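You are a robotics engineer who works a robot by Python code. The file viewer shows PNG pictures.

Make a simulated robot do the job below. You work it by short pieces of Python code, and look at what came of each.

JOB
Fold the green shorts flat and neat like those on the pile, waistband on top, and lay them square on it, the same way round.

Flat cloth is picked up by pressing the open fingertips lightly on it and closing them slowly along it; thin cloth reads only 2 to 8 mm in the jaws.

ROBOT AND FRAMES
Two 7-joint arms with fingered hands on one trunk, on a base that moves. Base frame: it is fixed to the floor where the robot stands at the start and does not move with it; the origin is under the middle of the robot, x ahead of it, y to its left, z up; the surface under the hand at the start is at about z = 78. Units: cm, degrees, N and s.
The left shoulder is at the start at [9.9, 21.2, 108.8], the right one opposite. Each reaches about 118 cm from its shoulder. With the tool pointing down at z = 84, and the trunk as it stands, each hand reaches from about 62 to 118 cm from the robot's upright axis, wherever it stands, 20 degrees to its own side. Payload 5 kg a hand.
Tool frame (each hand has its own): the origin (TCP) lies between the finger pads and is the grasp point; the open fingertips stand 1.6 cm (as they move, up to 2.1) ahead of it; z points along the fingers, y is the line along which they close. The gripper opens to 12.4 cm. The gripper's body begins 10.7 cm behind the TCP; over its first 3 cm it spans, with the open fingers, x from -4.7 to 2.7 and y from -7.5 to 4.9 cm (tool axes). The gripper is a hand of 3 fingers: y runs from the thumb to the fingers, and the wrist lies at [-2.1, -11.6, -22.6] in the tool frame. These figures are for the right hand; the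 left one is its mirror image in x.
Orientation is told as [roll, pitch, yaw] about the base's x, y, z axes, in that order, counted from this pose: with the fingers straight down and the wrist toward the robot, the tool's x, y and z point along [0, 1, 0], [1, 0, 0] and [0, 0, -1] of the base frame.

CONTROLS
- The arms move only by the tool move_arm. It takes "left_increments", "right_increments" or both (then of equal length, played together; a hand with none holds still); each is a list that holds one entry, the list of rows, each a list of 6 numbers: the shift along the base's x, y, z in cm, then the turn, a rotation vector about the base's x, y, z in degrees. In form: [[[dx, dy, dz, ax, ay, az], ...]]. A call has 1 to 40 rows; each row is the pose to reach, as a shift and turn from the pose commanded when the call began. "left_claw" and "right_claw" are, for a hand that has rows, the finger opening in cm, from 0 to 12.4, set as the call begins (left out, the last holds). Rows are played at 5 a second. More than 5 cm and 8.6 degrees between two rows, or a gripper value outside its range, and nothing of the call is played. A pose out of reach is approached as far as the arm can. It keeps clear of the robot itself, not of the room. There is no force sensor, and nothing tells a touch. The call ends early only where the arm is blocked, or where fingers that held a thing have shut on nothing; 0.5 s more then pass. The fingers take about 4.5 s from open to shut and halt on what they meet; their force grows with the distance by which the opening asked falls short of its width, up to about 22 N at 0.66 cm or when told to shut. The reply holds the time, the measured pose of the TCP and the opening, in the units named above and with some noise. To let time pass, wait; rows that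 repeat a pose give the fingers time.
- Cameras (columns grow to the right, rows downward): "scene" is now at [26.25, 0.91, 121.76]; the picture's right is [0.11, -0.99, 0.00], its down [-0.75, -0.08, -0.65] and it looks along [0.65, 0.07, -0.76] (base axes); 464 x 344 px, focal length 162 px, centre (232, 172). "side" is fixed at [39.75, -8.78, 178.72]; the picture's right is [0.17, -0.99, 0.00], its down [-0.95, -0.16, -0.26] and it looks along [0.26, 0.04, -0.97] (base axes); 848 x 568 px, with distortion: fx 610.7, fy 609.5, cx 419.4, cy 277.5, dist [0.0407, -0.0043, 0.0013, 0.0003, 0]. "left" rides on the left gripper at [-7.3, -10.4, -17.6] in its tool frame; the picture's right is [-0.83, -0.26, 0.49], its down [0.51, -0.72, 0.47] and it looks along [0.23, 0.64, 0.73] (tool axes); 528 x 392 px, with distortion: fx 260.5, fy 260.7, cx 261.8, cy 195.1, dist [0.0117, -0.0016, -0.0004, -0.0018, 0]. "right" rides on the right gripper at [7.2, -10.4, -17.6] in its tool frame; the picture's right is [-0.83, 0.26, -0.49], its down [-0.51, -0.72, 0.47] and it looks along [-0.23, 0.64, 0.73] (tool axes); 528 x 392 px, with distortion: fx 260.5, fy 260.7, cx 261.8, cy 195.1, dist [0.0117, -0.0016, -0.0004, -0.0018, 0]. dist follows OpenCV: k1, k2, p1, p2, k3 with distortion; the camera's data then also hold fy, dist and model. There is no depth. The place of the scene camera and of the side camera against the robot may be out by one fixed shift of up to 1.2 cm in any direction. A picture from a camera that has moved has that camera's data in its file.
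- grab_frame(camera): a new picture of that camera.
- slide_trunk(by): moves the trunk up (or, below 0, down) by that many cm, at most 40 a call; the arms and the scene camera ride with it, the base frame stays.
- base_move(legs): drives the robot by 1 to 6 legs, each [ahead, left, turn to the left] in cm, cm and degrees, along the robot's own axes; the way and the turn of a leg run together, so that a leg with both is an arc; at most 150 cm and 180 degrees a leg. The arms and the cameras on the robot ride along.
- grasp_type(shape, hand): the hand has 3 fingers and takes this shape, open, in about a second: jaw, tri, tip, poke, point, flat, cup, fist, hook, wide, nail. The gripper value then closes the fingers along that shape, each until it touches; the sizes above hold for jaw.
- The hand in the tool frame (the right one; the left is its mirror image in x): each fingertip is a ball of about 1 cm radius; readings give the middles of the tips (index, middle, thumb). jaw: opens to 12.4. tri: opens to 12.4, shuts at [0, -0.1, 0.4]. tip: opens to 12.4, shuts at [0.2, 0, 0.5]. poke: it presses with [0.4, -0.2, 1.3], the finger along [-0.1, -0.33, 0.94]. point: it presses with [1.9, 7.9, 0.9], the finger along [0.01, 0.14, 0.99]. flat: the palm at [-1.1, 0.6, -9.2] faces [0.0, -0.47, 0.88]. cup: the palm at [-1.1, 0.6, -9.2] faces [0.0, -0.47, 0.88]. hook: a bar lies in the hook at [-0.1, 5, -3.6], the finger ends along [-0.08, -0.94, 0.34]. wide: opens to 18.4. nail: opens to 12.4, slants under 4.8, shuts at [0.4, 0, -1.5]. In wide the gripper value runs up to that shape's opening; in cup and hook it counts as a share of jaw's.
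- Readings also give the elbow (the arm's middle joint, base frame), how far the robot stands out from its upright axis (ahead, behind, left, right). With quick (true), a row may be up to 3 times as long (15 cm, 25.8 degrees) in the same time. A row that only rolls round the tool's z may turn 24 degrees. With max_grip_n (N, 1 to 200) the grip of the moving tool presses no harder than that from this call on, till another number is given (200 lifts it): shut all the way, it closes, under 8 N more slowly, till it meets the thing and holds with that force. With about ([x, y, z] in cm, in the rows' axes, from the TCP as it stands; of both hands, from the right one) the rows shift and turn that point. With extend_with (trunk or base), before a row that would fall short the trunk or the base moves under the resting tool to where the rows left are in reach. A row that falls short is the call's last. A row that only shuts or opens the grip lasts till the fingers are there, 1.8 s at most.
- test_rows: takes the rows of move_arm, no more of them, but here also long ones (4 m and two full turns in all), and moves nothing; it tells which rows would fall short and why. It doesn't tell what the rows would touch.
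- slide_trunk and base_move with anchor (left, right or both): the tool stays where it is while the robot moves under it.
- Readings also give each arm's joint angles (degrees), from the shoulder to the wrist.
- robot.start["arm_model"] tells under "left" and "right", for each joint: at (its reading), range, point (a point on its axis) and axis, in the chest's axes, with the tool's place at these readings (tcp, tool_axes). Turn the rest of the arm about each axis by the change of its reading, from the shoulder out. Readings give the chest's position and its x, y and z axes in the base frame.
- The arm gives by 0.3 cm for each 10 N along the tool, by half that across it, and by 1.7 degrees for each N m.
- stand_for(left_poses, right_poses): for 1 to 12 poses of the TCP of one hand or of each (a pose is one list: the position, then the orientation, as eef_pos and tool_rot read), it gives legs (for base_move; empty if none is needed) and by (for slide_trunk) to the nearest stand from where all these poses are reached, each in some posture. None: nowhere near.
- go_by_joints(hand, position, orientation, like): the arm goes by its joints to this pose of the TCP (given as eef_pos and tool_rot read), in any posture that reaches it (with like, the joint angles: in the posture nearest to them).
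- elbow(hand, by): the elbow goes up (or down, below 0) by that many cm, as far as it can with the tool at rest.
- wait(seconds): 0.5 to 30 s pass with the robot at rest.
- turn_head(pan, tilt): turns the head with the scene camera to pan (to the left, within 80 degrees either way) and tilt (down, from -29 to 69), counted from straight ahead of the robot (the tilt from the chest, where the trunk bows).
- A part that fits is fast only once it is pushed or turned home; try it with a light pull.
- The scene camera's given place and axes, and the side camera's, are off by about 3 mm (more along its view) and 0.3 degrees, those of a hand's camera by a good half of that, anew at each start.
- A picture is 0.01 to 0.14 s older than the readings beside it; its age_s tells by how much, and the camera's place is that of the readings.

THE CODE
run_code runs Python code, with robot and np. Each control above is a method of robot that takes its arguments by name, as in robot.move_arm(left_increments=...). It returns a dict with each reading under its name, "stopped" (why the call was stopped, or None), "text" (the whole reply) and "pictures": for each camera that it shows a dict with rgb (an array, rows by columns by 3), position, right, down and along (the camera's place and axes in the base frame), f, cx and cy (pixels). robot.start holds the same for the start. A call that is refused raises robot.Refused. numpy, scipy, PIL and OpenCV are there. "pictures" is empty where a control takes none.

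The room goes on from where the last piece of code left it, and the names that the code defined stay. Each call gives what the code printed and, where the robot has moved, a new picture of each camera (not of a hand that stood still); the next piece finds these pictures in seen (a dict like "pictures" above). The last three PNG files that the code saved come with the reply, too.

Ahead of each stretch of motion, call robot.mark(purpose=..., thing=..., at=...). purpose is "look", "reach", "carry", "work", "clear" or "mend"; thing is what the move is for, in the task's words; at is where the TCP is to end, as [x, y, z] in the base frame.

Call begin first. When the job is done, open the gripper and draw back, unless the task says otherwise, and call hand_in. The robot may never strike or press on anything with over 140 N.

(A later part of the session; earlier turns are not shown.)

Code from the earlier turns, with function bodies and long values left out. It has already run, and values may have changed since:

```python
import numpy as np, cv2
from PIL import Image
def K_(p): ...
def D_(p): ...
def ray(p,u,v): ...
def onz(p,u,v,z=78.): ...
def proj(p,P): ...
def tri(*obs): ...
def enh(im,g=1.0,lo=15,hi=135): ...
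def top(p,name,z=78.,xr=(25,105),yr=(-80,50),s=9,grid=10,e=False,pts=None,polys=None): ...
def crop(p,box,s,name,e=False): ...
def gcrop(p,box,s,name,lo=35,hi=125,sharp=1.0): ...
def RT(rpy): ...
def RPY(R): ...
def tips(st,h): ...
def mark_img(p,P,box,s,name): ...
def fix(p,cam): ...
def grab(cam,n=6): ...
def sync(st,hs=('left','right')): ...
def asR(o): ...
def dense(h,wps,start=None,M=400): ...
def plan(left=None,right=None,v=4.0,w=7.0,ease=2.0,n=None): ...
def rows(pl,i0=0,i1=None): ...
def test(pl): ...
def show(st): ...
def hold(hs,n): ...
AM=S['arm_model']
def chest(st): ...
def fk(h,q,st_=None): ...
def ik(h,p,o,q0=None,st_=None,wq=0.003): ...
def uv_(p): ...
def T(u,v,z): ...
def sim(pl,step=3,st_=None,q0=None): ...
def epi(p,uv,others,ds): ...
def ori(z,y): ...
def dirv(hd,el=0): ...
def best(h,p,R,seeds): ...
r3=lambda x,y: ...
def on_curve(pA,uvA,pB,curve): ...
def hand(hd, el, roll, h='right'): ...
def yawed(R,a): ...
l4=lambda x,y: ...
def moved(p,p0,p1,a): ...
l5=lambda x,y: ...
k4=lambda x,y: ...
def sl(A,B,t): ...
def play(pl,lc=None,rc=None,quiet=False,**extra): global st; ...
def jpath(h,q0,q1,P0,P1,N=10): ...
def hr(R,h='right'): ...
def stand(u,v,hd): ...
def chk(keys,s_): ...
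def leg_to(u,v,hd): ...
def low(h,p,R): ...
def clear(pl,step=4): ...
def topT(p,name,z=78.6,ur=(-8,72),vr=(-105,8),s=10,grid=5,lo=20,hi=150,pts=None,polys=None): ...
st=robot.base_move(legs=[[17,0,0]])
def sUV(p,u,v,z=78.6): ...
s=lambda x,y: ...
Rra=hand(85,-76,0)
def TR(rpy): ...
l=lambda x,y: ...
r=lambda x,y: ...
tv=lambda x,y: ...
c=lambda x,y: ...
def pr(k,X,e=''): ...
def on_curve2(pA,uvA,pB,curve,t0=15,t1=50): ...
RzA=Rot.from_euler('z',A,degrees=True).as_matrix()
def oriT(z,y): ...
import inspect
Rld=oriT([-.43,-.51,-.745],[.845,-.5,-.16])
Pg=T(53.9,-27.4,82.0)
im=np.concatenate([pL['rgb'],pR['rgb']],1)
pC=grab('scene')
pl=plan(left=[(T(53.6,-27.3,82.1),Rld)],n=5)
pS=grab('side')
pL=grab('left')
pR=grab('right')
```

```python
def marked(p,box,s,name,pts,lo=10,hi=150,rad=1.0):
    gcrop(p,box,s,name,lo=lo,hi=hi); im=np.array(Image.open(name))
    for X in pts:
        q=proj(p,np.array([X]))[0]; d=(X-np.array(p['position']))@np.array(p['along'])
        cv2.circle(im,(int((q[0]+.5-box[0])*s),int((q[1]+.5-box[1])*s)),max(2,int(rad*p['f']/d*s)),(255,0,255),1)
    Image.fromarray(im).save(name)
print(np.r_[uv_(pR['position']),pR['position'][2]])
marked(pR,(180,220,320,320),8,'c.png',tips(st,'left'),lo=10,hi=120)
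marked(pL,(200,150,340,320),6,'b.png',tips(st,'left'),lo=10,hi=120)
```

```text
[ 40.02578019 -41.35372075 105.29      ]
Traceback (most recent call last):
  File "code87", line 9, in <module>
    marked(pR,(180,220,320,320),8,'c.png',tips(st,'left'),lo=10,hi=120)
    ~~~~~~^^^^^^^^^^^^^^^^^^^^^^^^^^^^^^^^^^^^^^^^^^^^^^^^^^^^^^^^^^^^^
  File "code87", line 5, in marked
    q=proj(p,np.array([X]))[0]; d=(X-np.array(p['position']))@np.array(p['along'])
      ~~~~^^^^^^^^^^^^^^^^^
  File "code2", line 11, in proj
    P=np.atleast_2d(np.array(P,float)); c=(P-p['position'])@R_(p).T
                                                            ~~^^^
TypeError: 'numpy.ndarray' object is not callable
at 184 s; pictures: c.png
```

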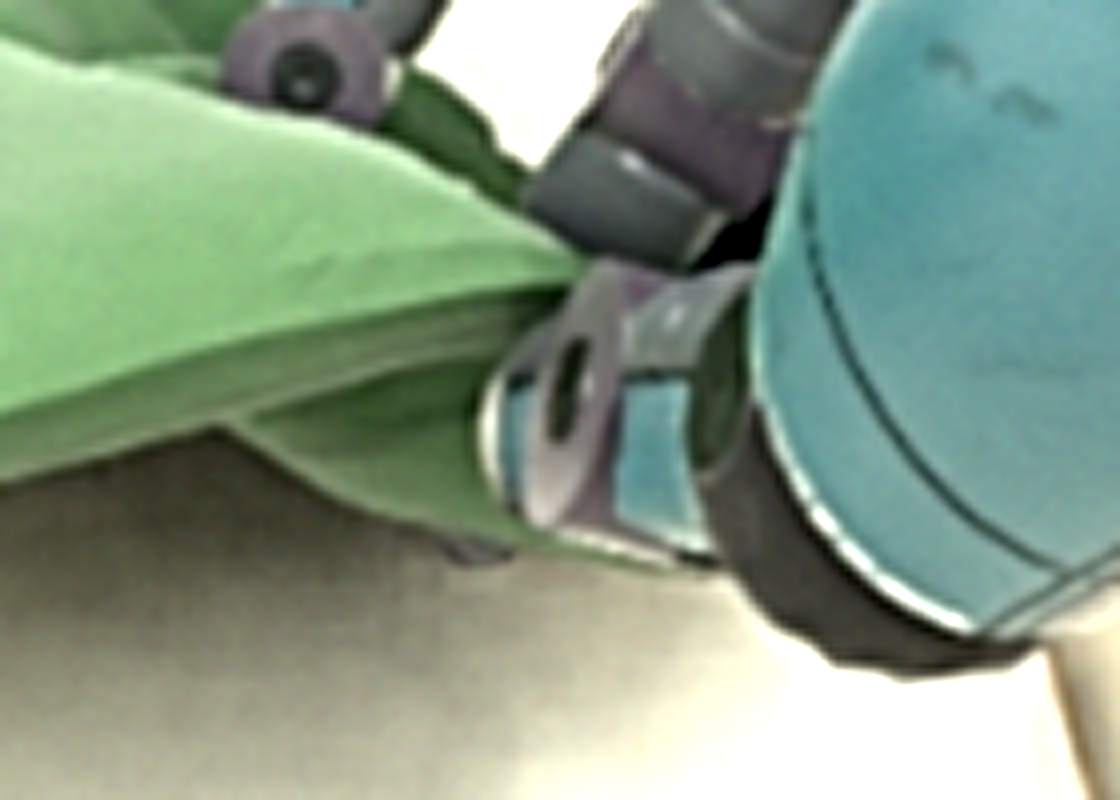

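```python
def R_(p): return np.array([p['right'],p['down'],p['along']],float)
marked(pR,(180,220,320,320),8,'c.png',tips(st,'left'),lo=10,hi=120)
marked(pL,(200,150,340,320),6,'b.png',tips(st,'left'),lo=10,hi=120)
```

```text
at 184 s; pictures: c.png, b.png
```

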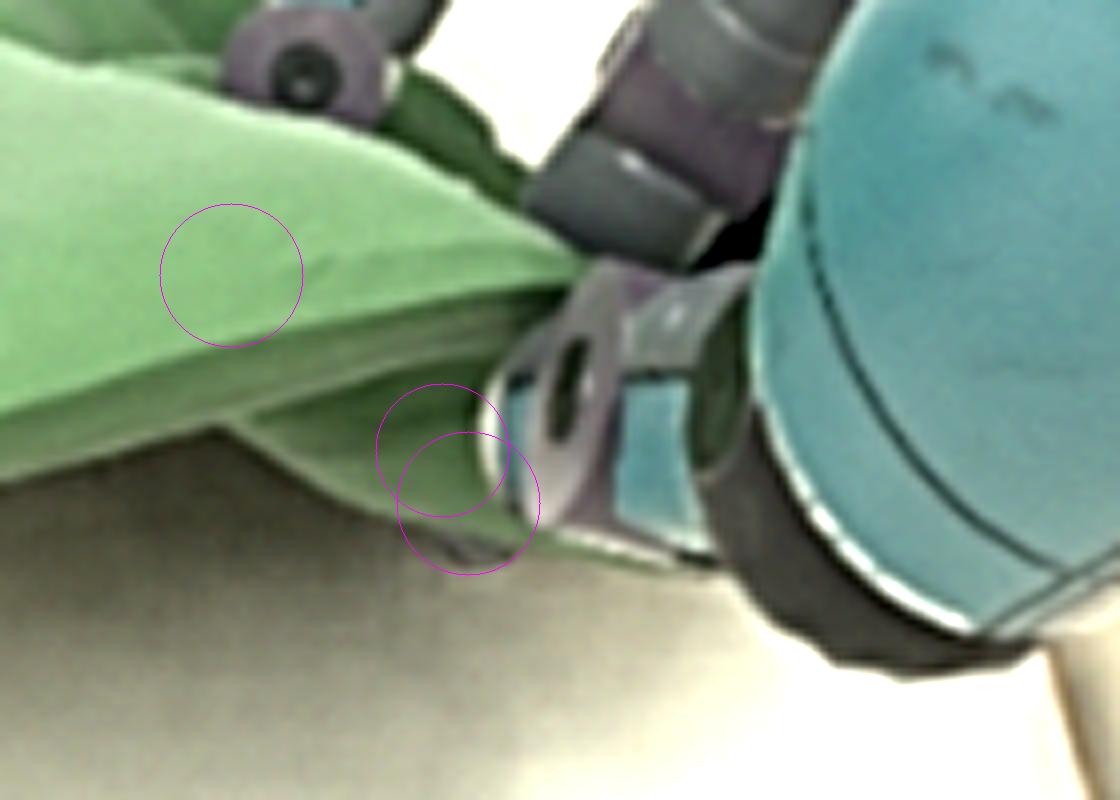

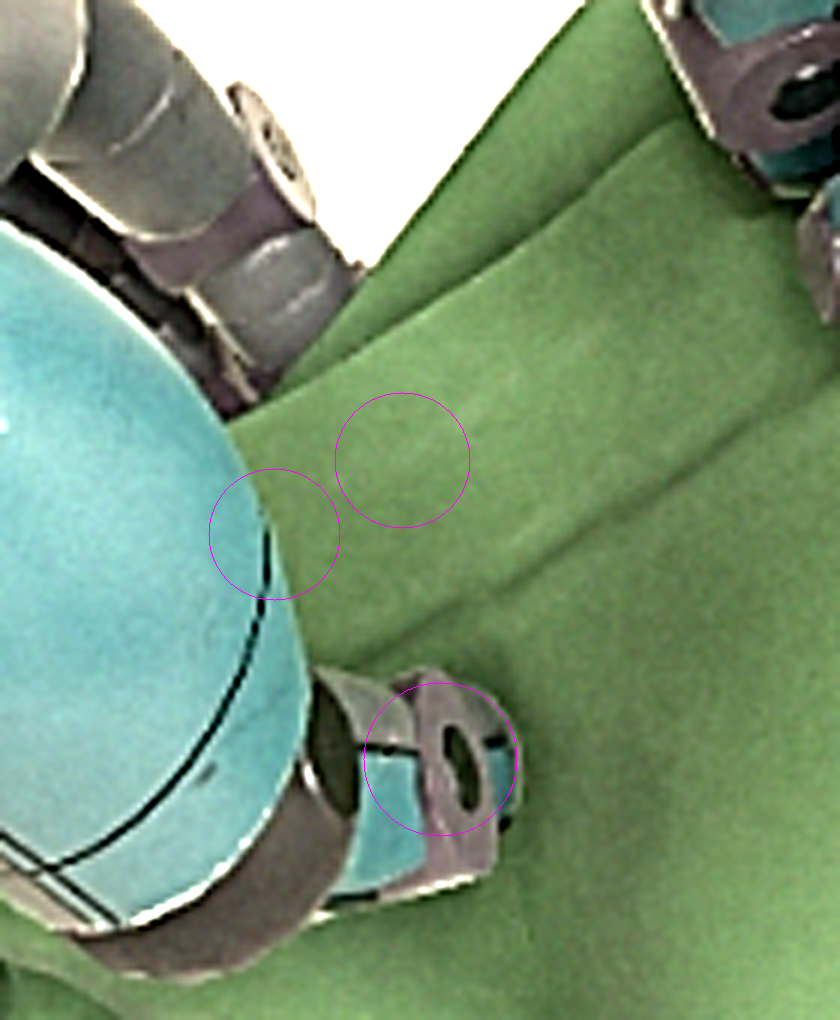

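```python
pl=plan(left=[(T(53.8,-27.0,82.3),Rld)],n=6)
play(pl,lc=0.0)
pS=grab('side'); pL=grab('left'); pR=grab('right')
print(st['left_fingertips'],[np.r_[uv_(x),x[2]].round(1).tolist() for x in tips(st,'left')])
gcrop(pS,(170,110,370,290),5,'a.png',lo=20,hi=170)
gcrop(pL,(150,110,420,380),4,'b.png',lo=10,hi=170)
marked(pR,(180,220,320,320),8,'c.png',tips(st,'left'),lo=10,hi=120)
```

```text
["left joints allow a turn about the tool's z of: [0.0, -80.0]"]
t 186.2 stopped: None
left [75.97, 20.11, 82.31] [-41.2, 8.9, -13.2] gap 0.76 q [84.9, 11.2, -37.6, 23.7, 85.5, -71.4, -21.4] elb [29.49, 26.03, 109.2]
right [75.32, 15.99, 90.66] [0.0, -14.0, 84.9] gap 0.0 q [123.7, 9.7, -146.2, 61.7, -150.6, -29.0, -99.6] elb [49.5, -25.99, 134.9]
[[-0.83, 1.27, 0.45], [1.47, 0.97, 0.3], [-0.07, -0.88, 0.16]] [[54.5, -28.5, 82.3], [55.0, -26.6, 81.0], [53.0, -26.7, 82.4]]
at 186 s; pictures: scene, left, side, a.png, b.png, c.png
```

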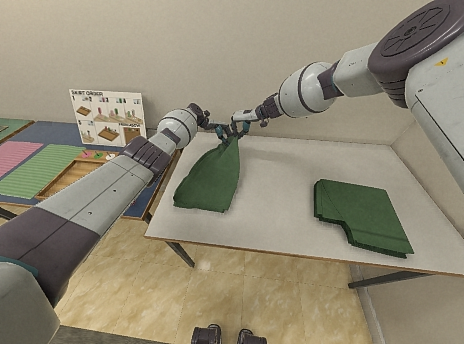

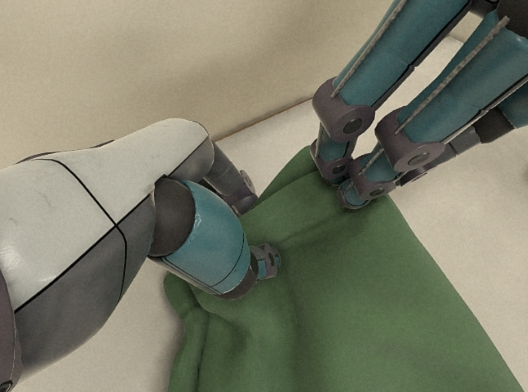

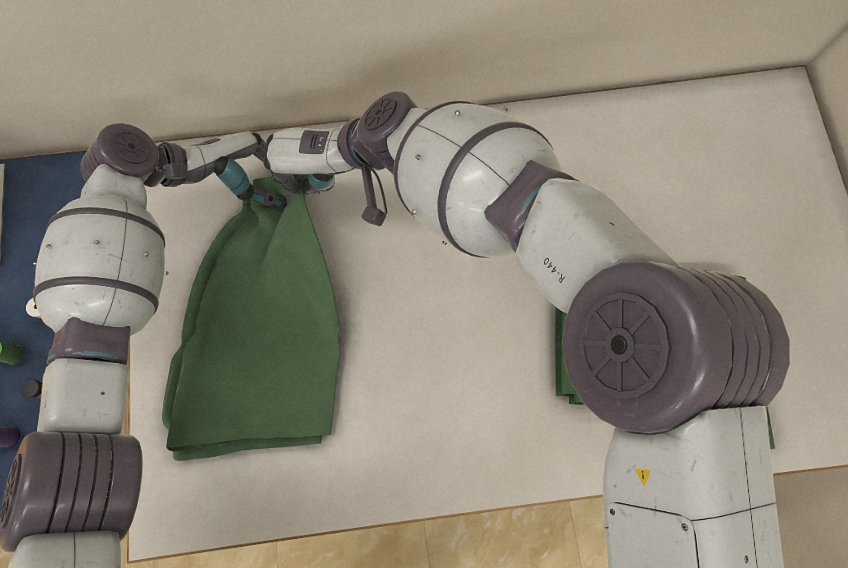

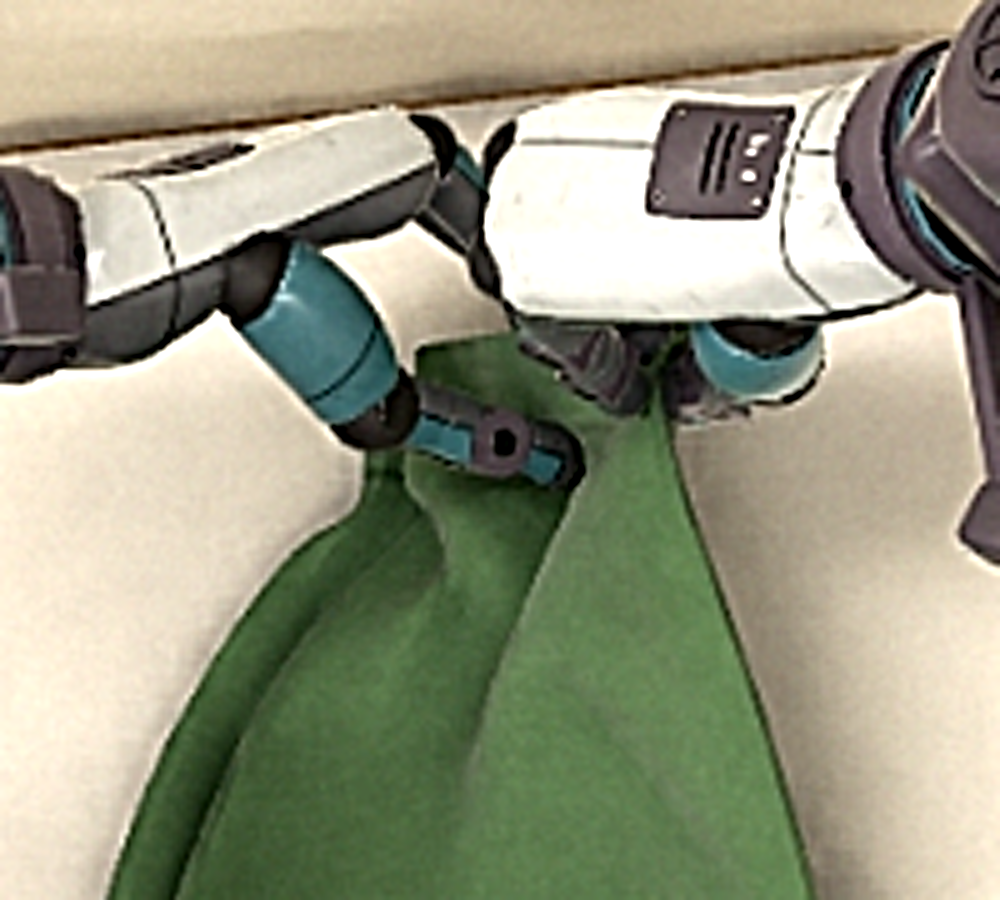

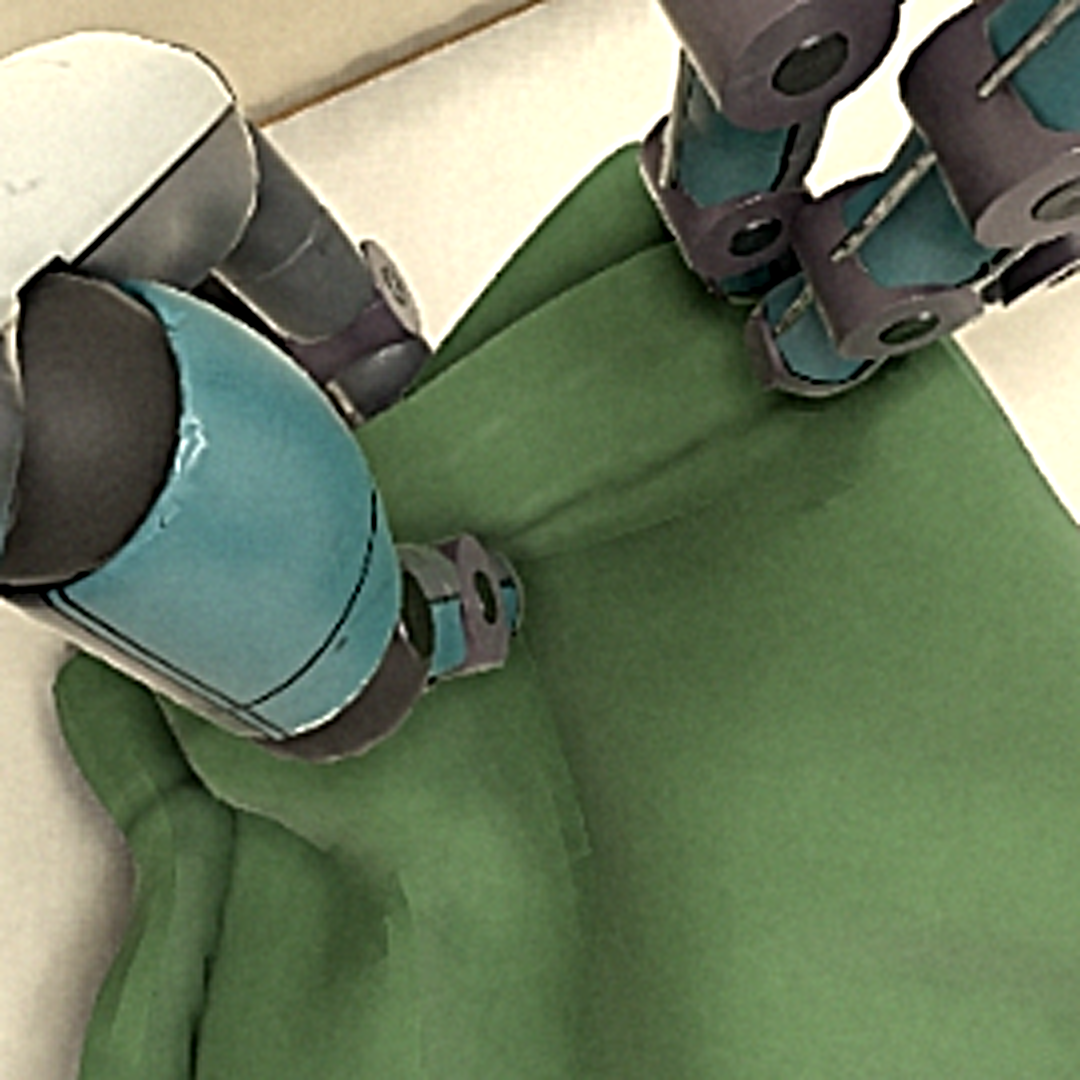

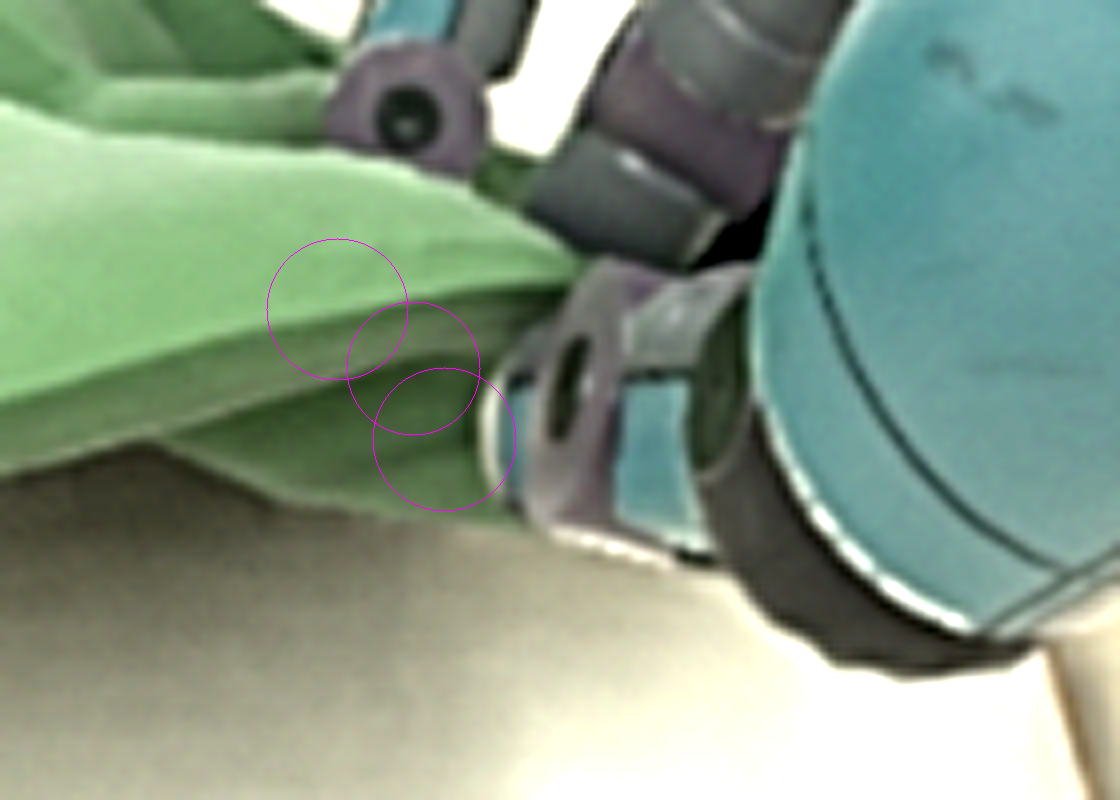

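```python
print(AM['left']['range'],AM['right']['range'])
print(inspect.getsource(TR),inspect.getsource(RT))
Rrw=TR([0,-5,10])
pl=plan(right=[(T(52,-34.3,87.8),Rra),(T(51,-38,93),hand(75,-72,0)),(T(47,-45,98),hand(55,-68,0)),(T(42,-52,99),Rrw)],v=3.5,w=7)
sim(pl,2); test(pl)
print('left')
for pit in (0,-15,-30,-45):
  for yw in (0,-15):
    for ro in (0,-20):
        R=TR([ro,pit,yw]); print(pit,yw,ro,(RzA.T@R[:,2]).round(2),best('left',T(10,-25.5,81.2),R,[st['left_joint angles'],[40,40,-40,120,40,-50,20]]))
```

```text
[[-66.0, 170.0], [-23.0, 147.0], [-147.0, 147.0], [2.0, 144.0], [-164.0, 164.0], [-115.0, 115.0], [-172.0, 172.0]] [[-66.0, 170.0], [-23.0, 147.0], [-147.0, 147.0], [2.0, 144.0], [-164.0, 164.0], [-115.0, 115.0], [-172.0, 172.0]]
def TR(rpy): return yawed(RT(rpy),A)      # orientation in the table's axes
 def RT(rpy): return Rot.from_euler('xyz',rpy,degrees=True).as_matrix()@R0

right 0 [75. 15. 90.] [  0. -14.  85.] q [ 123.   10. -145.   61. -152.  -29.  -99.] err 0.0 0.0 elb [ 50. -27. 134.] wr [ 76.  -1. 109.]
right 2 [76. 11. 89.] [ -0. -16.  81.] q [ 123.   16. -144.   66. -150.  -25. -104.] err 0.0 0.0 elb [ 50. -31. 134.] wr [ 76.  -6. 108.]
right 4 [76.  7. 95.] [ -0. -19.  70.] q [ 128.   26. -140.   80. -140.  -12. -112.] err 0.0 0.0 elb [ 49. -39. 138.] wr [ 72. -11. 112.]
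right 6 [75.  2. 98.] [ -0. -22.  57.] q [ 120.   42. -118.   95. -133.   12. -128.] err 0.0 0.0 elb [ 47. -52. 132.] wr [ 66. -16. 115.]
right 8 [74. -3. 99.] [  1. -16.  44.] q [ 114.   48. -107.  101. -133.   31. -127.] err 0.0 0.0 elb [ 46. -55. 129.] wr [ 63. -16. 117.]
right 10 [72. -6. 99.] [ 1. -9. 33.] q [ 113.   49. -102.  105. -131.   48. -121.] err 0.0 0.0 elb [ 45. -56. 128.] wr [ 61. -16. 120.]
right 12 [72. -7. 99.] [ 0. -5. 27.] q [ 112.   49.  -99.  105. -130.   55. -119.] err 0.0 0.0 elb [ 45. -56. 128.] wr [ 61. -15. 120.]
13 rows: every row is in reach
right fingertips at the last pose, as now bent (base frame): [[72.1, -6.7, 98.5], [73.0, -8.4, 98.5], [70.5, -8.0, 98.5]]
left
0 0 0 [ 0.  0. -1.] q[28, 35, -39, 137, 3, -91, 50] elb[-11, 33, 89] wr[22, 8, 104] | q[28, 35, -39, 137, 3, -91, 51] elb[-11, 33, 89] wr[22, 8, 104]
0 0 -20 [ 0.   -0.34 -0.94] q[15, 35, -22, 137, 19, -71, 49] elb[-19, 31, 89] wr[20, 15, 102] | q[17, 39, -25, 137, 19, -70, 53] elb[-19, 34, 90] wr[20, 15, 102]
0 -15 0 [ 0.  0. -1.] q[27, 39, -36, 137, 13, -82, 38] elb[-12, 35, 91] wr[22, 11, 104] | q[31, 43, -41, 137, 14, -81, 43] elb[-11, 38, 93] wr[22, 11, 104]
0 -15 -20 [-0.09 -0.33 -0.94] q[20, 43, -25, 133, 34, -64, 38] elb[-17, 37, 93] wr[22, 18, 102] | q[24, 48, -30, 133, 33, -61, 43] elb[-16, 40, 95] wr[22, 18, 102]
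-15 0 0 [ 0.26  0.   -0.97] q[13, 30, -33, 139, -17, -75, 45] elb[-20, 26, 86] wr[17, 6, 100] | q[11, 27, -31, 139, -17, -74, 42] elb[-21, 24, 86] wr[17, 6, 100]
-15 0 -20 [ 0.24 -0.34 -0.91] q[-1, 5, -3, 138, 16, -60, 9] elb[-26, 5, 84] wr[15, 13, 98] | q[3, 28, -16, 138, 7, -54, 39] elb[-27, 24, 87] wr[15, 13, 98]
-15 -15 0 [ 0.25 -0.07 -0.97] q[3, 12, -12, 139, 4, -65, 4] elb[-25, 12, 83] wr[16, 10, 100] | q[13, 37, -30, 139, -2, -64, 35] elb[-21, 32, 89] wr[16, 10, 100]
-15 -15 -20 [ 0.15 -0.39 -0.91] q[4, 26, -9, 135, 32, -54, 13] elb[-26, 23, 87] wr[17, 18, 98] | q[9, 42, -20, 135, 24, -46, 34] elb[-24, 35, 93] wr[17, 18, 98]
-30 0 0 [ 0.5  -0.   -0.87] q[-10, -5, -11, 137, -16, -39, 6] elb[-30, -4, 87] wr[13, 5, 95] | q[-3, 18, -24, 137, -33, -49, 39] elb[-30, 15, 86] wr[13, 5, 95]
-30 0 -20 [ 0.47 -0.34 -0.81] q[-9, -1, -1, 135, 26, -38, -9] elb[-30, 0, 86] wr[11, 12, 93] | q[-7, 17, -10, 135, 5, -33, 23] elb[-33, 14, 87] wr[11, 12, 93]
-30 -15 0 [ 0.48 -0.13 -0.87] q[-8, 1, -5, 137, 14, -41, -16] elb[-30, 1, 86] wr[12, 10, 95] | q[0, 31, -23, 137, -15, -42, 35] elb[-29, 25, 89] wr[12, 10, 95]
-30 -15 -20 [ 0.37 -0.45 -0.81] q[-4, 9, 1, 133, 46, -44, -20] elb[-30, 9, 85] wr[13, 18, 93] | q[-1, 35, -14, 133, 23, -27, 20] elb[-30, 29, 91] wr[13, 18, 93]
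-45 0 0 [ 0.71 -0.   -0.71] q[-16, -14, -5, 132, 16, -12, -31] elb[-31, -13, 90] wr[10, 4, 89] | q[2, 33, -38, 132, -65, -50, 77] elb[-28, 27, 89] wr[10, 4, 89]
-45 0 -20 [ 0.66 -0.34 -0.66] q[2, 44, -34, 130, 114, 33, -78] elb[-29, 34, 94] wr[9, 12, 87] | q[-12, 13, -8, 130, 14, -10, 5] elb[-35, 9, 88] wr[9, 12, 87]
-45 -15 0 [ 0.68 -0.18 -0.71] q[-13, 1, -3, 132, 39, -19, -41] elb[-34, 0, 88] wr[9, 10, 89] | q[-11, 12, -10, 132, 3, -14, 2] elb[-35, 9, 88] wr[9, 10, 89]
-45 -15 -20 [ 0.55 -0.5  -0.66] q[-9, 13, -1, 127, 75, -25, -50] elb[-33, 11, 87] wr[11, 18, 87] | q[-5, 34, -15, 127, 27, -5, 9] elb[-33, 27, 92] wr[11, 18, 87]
at 186 s; pictures: scene, side
```

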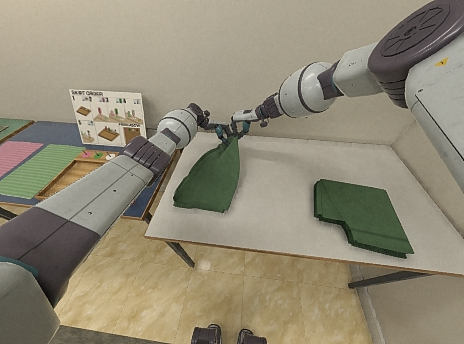

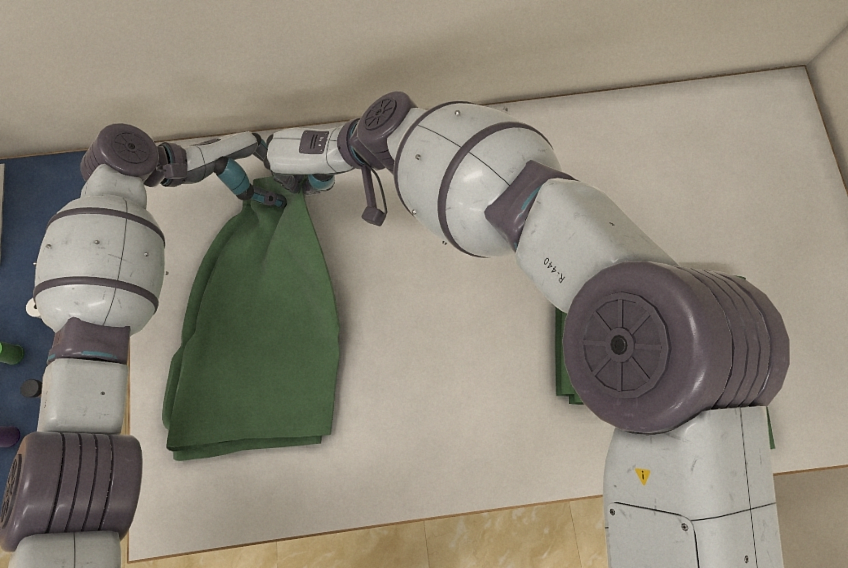

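```python
robot.mark(purpose='clear',thing='waistband of the green shorts',at=T(44,-54,99).tolist())
pl=plan(right=[(T(52.2,-34.2,87.6),Rra)],n=4)
play(pl,quiet=True)
pl=plan(right=[(T(52.2,-35.2,87.6),Rra)],n=4)
play(pl,rc=5.0,quiet=True)
print(st['right_finger_gap'],st['left_finger_gap'])
pl=plan(right=[(T(51.5,-39,92),hand(77,-73,0)),(T(48,-46,98),hand(55,-68,0)),(T(44,-54,99),Rrw)],v=3.5,w=7)
play(pl,rc=9.0)
pS=grab('side'); pL=grab('left'); pR=grab('right')
print(st['left_fingertips'])
topT(pS,'a.png',z=78.6,ur=(0,70),vr=(-55,5),s=14)
gcrop(pL,(120,110,440,392),3,'b.png',lo=10,hi=170)
```

```text
["right joints allow a turn about the tool's z of: [180.0, -30.0]"]
["right joints allow a turn about the tool's z of: [190.0, -30.0]"]
4.96 0.36
["right joints allow a turn about the tool's z of: [320.0, -20.0]"]
t 191.6 stopped: None
left [75.95, 20.18, 82.26] [-41.2, 8.9, -13.2] gap 0.36 q [85.3, 11.6, -40.3, 23.5, 88.2, -70.9, -21.5] elb [29.48, 26.2, 109.5]
right [74.33, -8.52, 99.01] [0.0, -5.0, 26.9] gap 8.96 q [128.4, 44.8, -121.9, 101.9, -124.8, 42.5, -112.0] elb [45.59, -53.79, 136.72]
[[-0.89, 1.14, 0.48], [1.48, 0.96, 0.42], [-0.06, -0.9, 0.21]]
at 192 s; pictures: scene, right, left, side, a.png, b.png
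```

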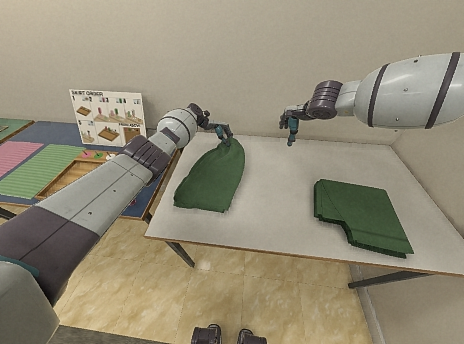

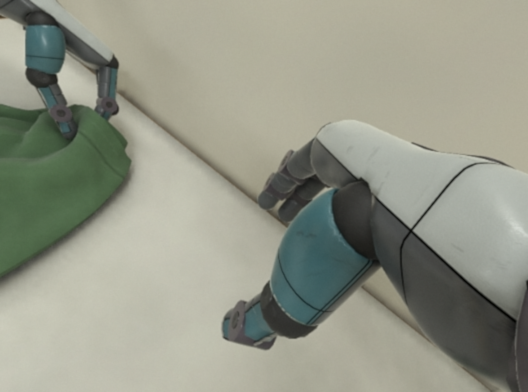

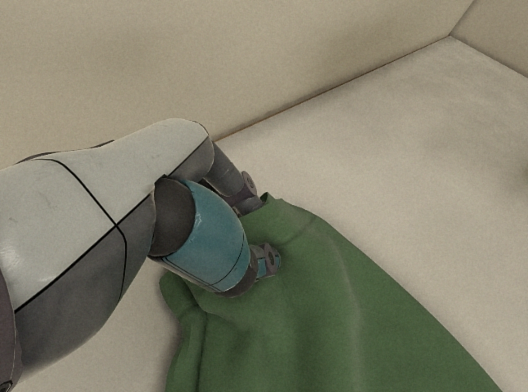

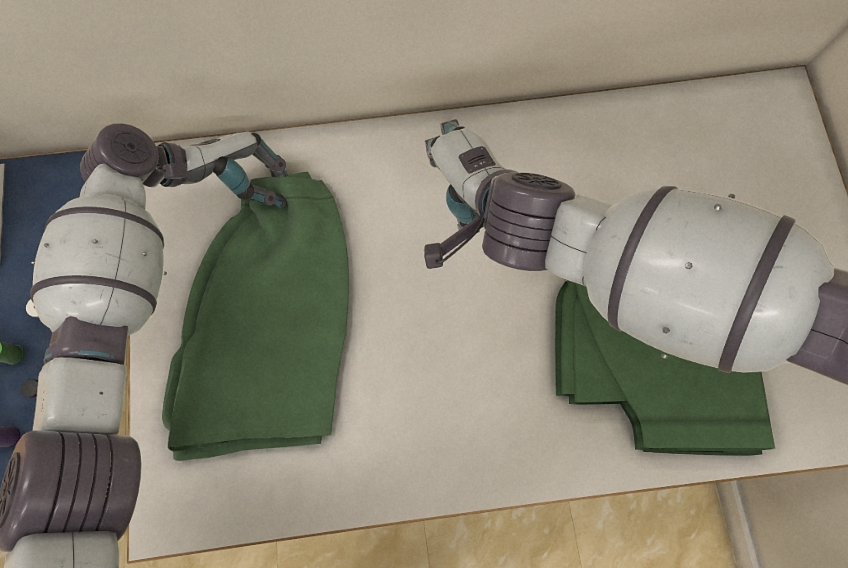

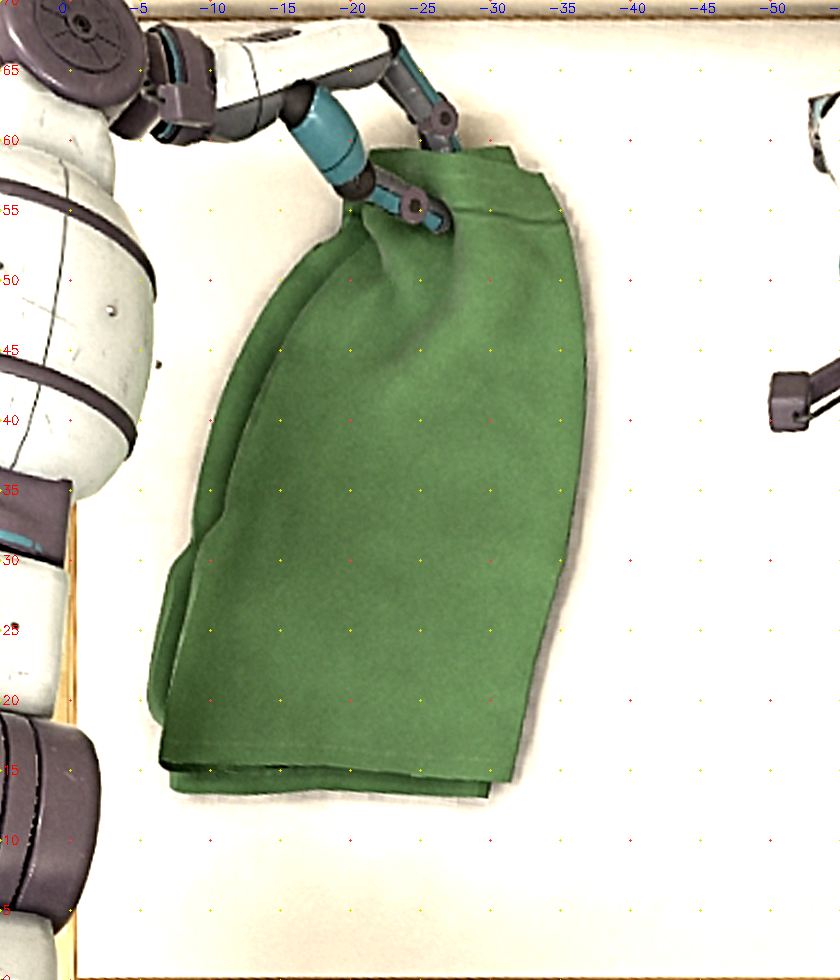

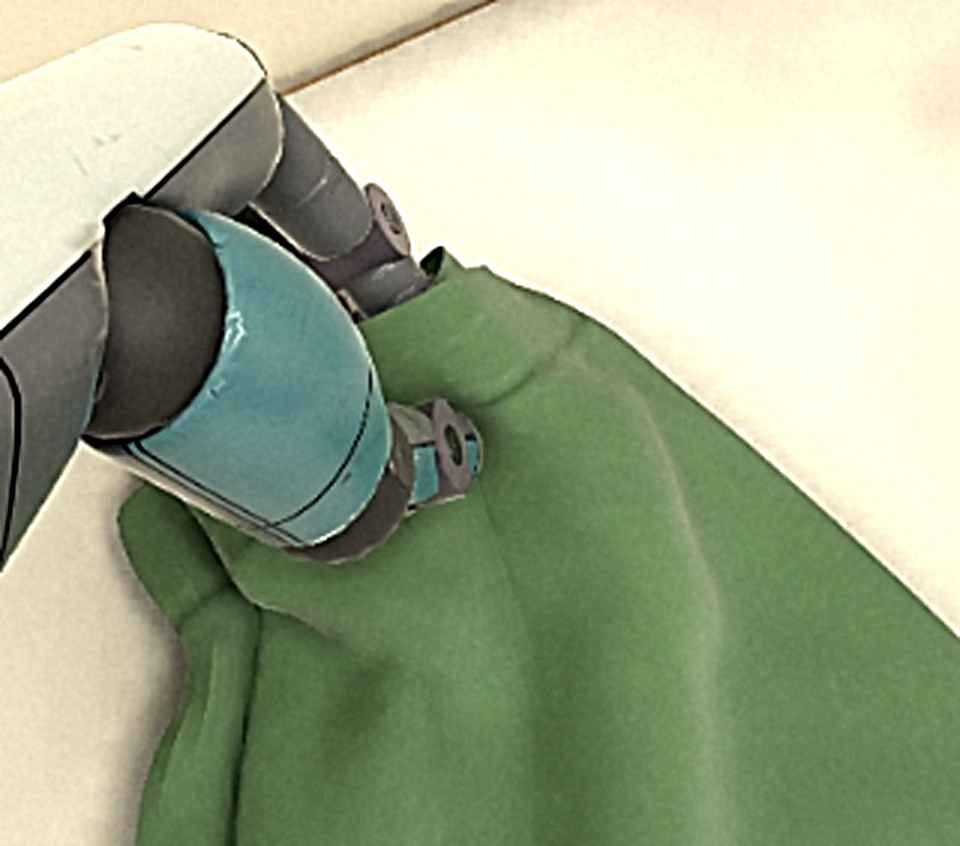

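```python
robot.mark(purpose='work',thing='green shorts: fold the waist over the legs',at=T(10,-26,81.5).tolist())
pl=plan(left=[(T(52,-26.8,86.0),TR([-28,10,-20])),(T(47.5,-26.4,91.5),TR([-14,6,-9])),(T(41.5,-26.2,95.8),TR([-4,0,-2]))],v=2.2,w=6)
test(pl); sim(pl,3)
play(pl)
pS=grab('side'); pL=grab('left'); pR=grab('right'); pC=grab('scene')
print(st['left_fingertips'])
gcrop(pS,(130,130,400,480),3,'a.png',lo=20,hi=170)
im=np.concatenate([pL['rgb'],pR['rgb']],1); Image.fromarray(im).resize((im.shape[1]*3//2,im.shape[0]*3//2),Image.BICUBIC).save('b.png')
gcrop(pC,(150,90,290,230),7,'c.png',lo=10,hi=170)
```

```text
12 rows: every row is in reach
left fingertips at the last pose, as now bent (base frame): [[65.2, 16.7, 95.3], [64.4, 19.0, 95.3], [63.1, 17.0, 95.6]]
left 0 [76. 20. 83.] [-40.   9. -12.] q [ 84.  14. -42.  30.  88. -70. -18.] err 0.0 0.0 elb [ 28.  28. 108.] wr [ 71.  38. 100.]
left 3 [74. 20. 86.] [-27.  10.  -2.] q [ 79.  24. -48.  61.  72. -65.  11.] err 0.0 0.0 elb [ 22.  34. 106.] wr [ 66.  32. 107.]
left 6 [70. 19. 91.] [-15.   6.   7.] q [ 78.  31. -52.  82.  55. -68.  34.] err 0.0 0.0 elb [ 18.  38. 106.] wr [ 60.  26. 113.]
left 9 [66. 18. 95.] [-7.  2. 13.] q [ 80.  36. -57.  98.  43. -75.  49.] err 0.0 0.0 elb [ 16.  41. 108.] wr [ 54.  20. 117.]
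left 11 [64. 17. 96.] [-4.  0. 15.] q [ 82.  38. -62. 102.  41. -77.  55.] err 0.0 0.0 elb [ 16.  43. 110.] wr [ 52.  18. 118.]
["left joints allow a turn about the tool's z of: [210.0, -130.0]"]
t 194.4 stopped: None
left [63.9, 17.42, 95.81] [-4.4, 0.1, 14.6] gap 0.32 q [77.8, 36.1, -55.6, 102.0, 38.6, -79.4, 51.5] elb [15.5, 41.2, 107.28]
right [74.36, -8.54, 98.99] [0.1, -5.0, 26.9] gap 8.96 q [128.4, 44.8, -121.8, 101.8, -124.8, 42.5, -111.9] elb [45.59, -53.79, 136.72]
[[-0.89, 1.14, 0.48], [1.5, 1.03, 0.44], [0.03, -0.81, 0.17]]
at 195 s; pictures: scene, left, side, a.png, b.png, c.png
```

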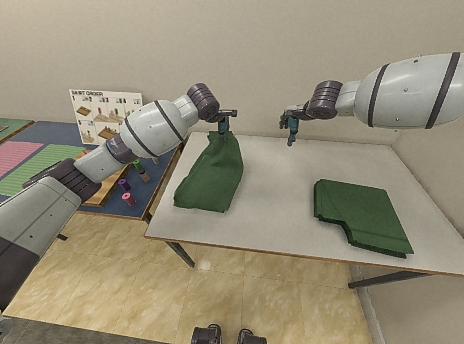

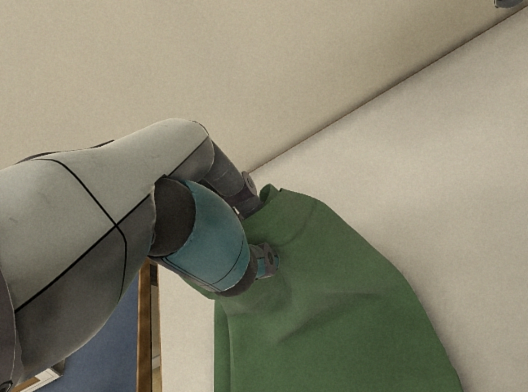

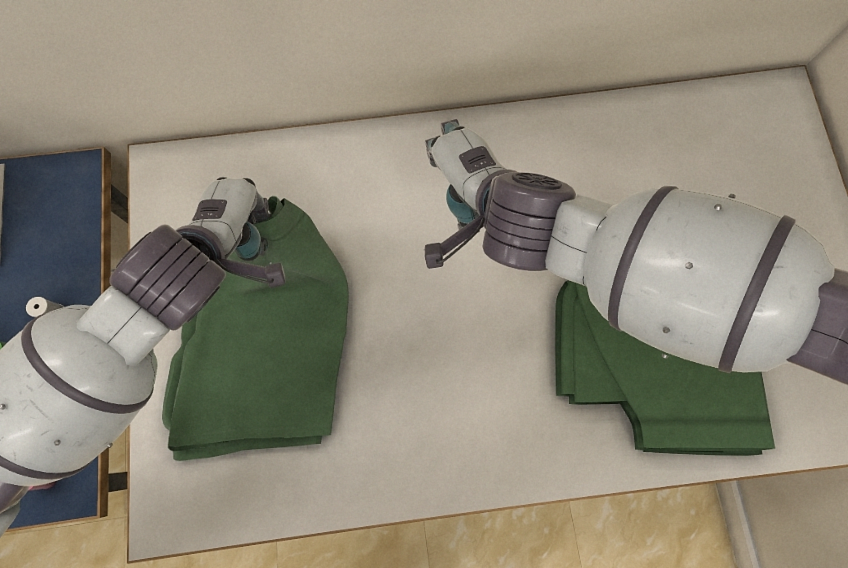

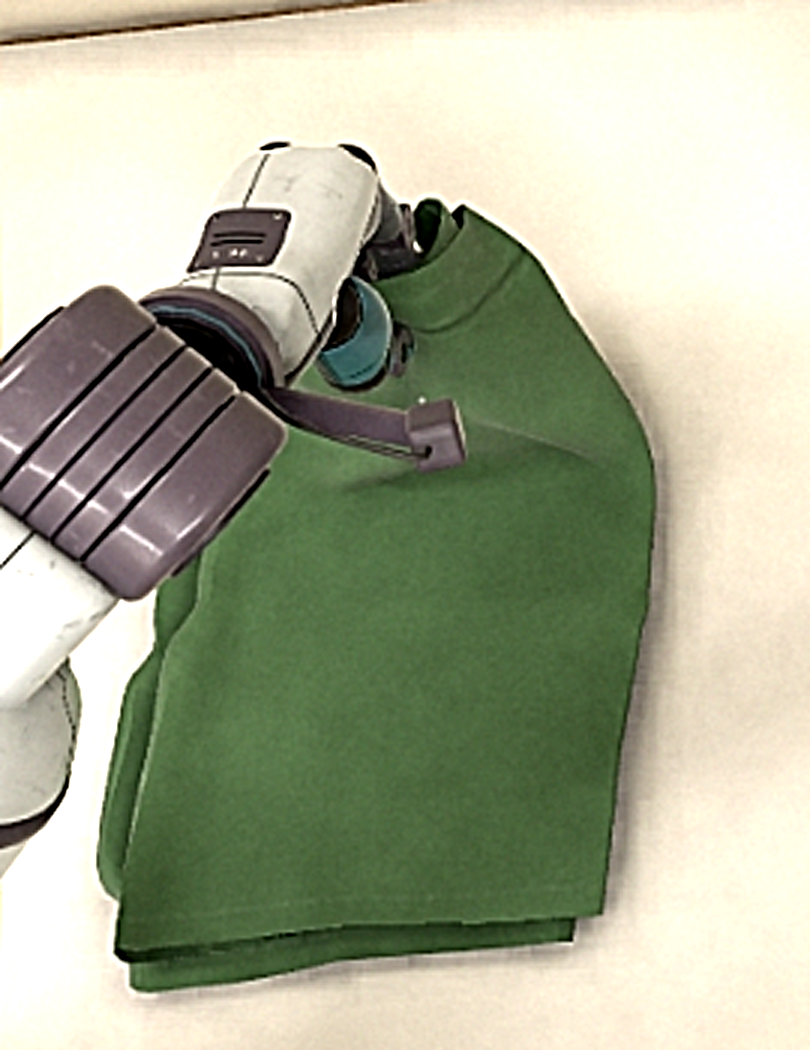

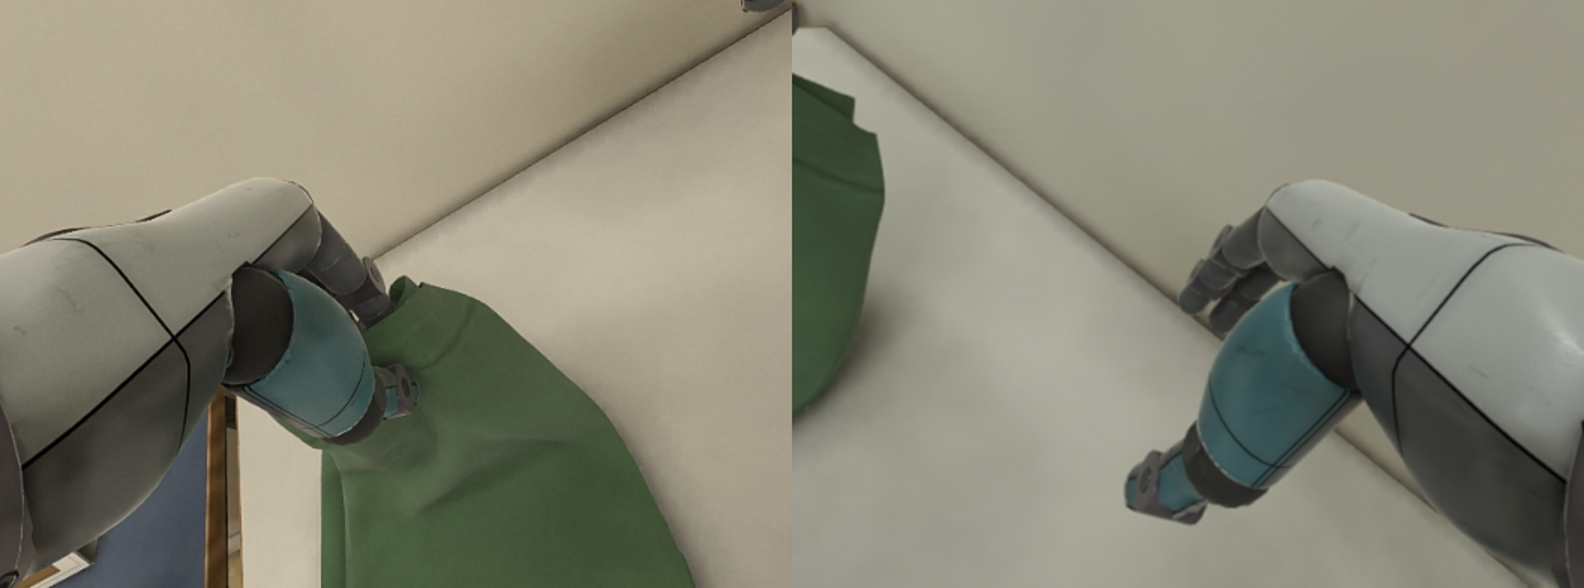

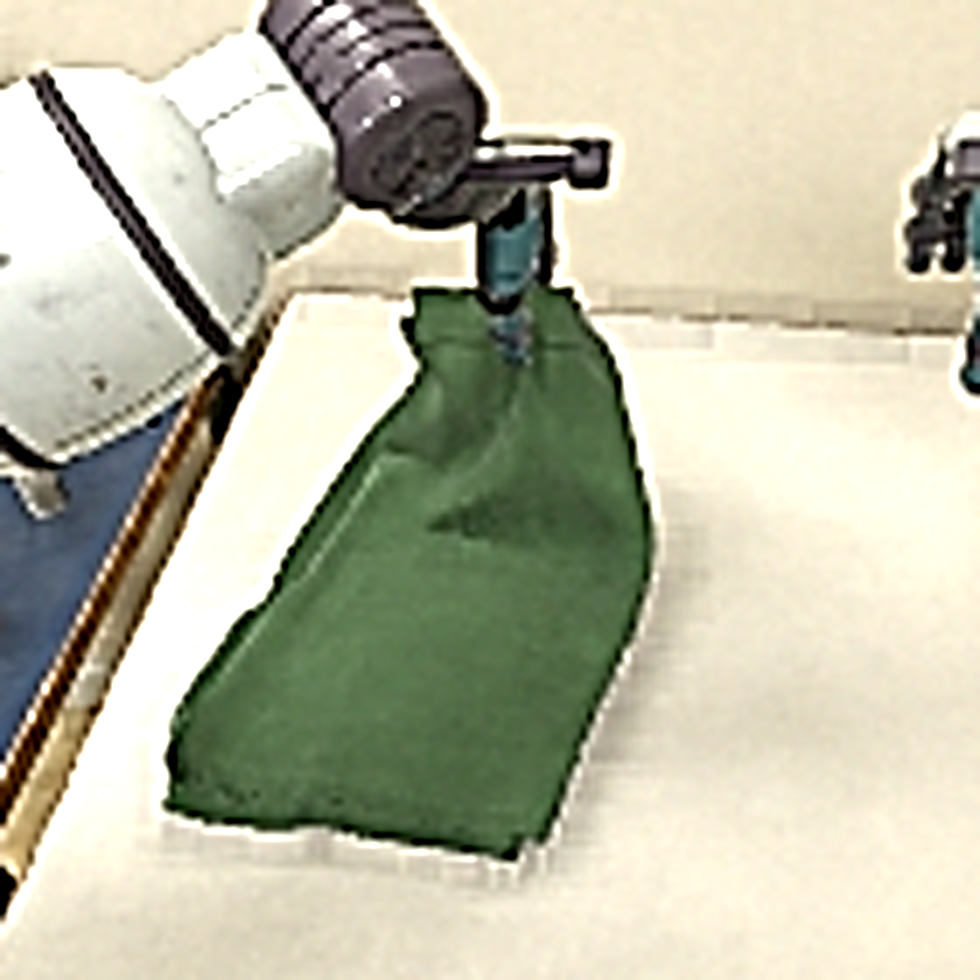

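```python
st=robot.base_move(legs=[[-22,0,0]]); sync(st); show(st)
print(st['robot x, y, heading'],uv_(st['left_eef_pos']))
pS=grab('side'); pL=grab('left'); pR=grab('right'); pC=grab('scene')
gcrop(pS,(130,200,400,500),3,'a.png',lo=20,hi=170)
im=np.concatenate([pL['rgb'],pR['rgb']],1); Image.fromarray(im).resize((im.shape[1]*3//2,im.shape[0]*3//2),Image.BICUBIC).save('b.png')
gcrop(pC,(160,90,290,200),8,'c.png',lo=10,hi=170)
```

```text
t 197.0 stopped: None
left [42.98, 10.98, 95.79] [-4.3, -0.1, 14.6] gap 0.32 q [77.8, 36.1, -55.6, 102.0, 38.4, -79.3, 51.5] elb [-5.51, 34.8, 107.29]
right [53.37, -14.98, 98.94] [0.0, -5.1, 26.9] gap 8.96 q [128.4, 44.8, -121.9, 101.8, -124.9, 42.5, -111.9] elb [24.58, -60.2, 136.71]
[-30.19, -21.68, 17.1] [ 19.64109085 -26.21580345]
at 197 s; pictures: scene, right, left, side, a.png, b.png, c.png
```

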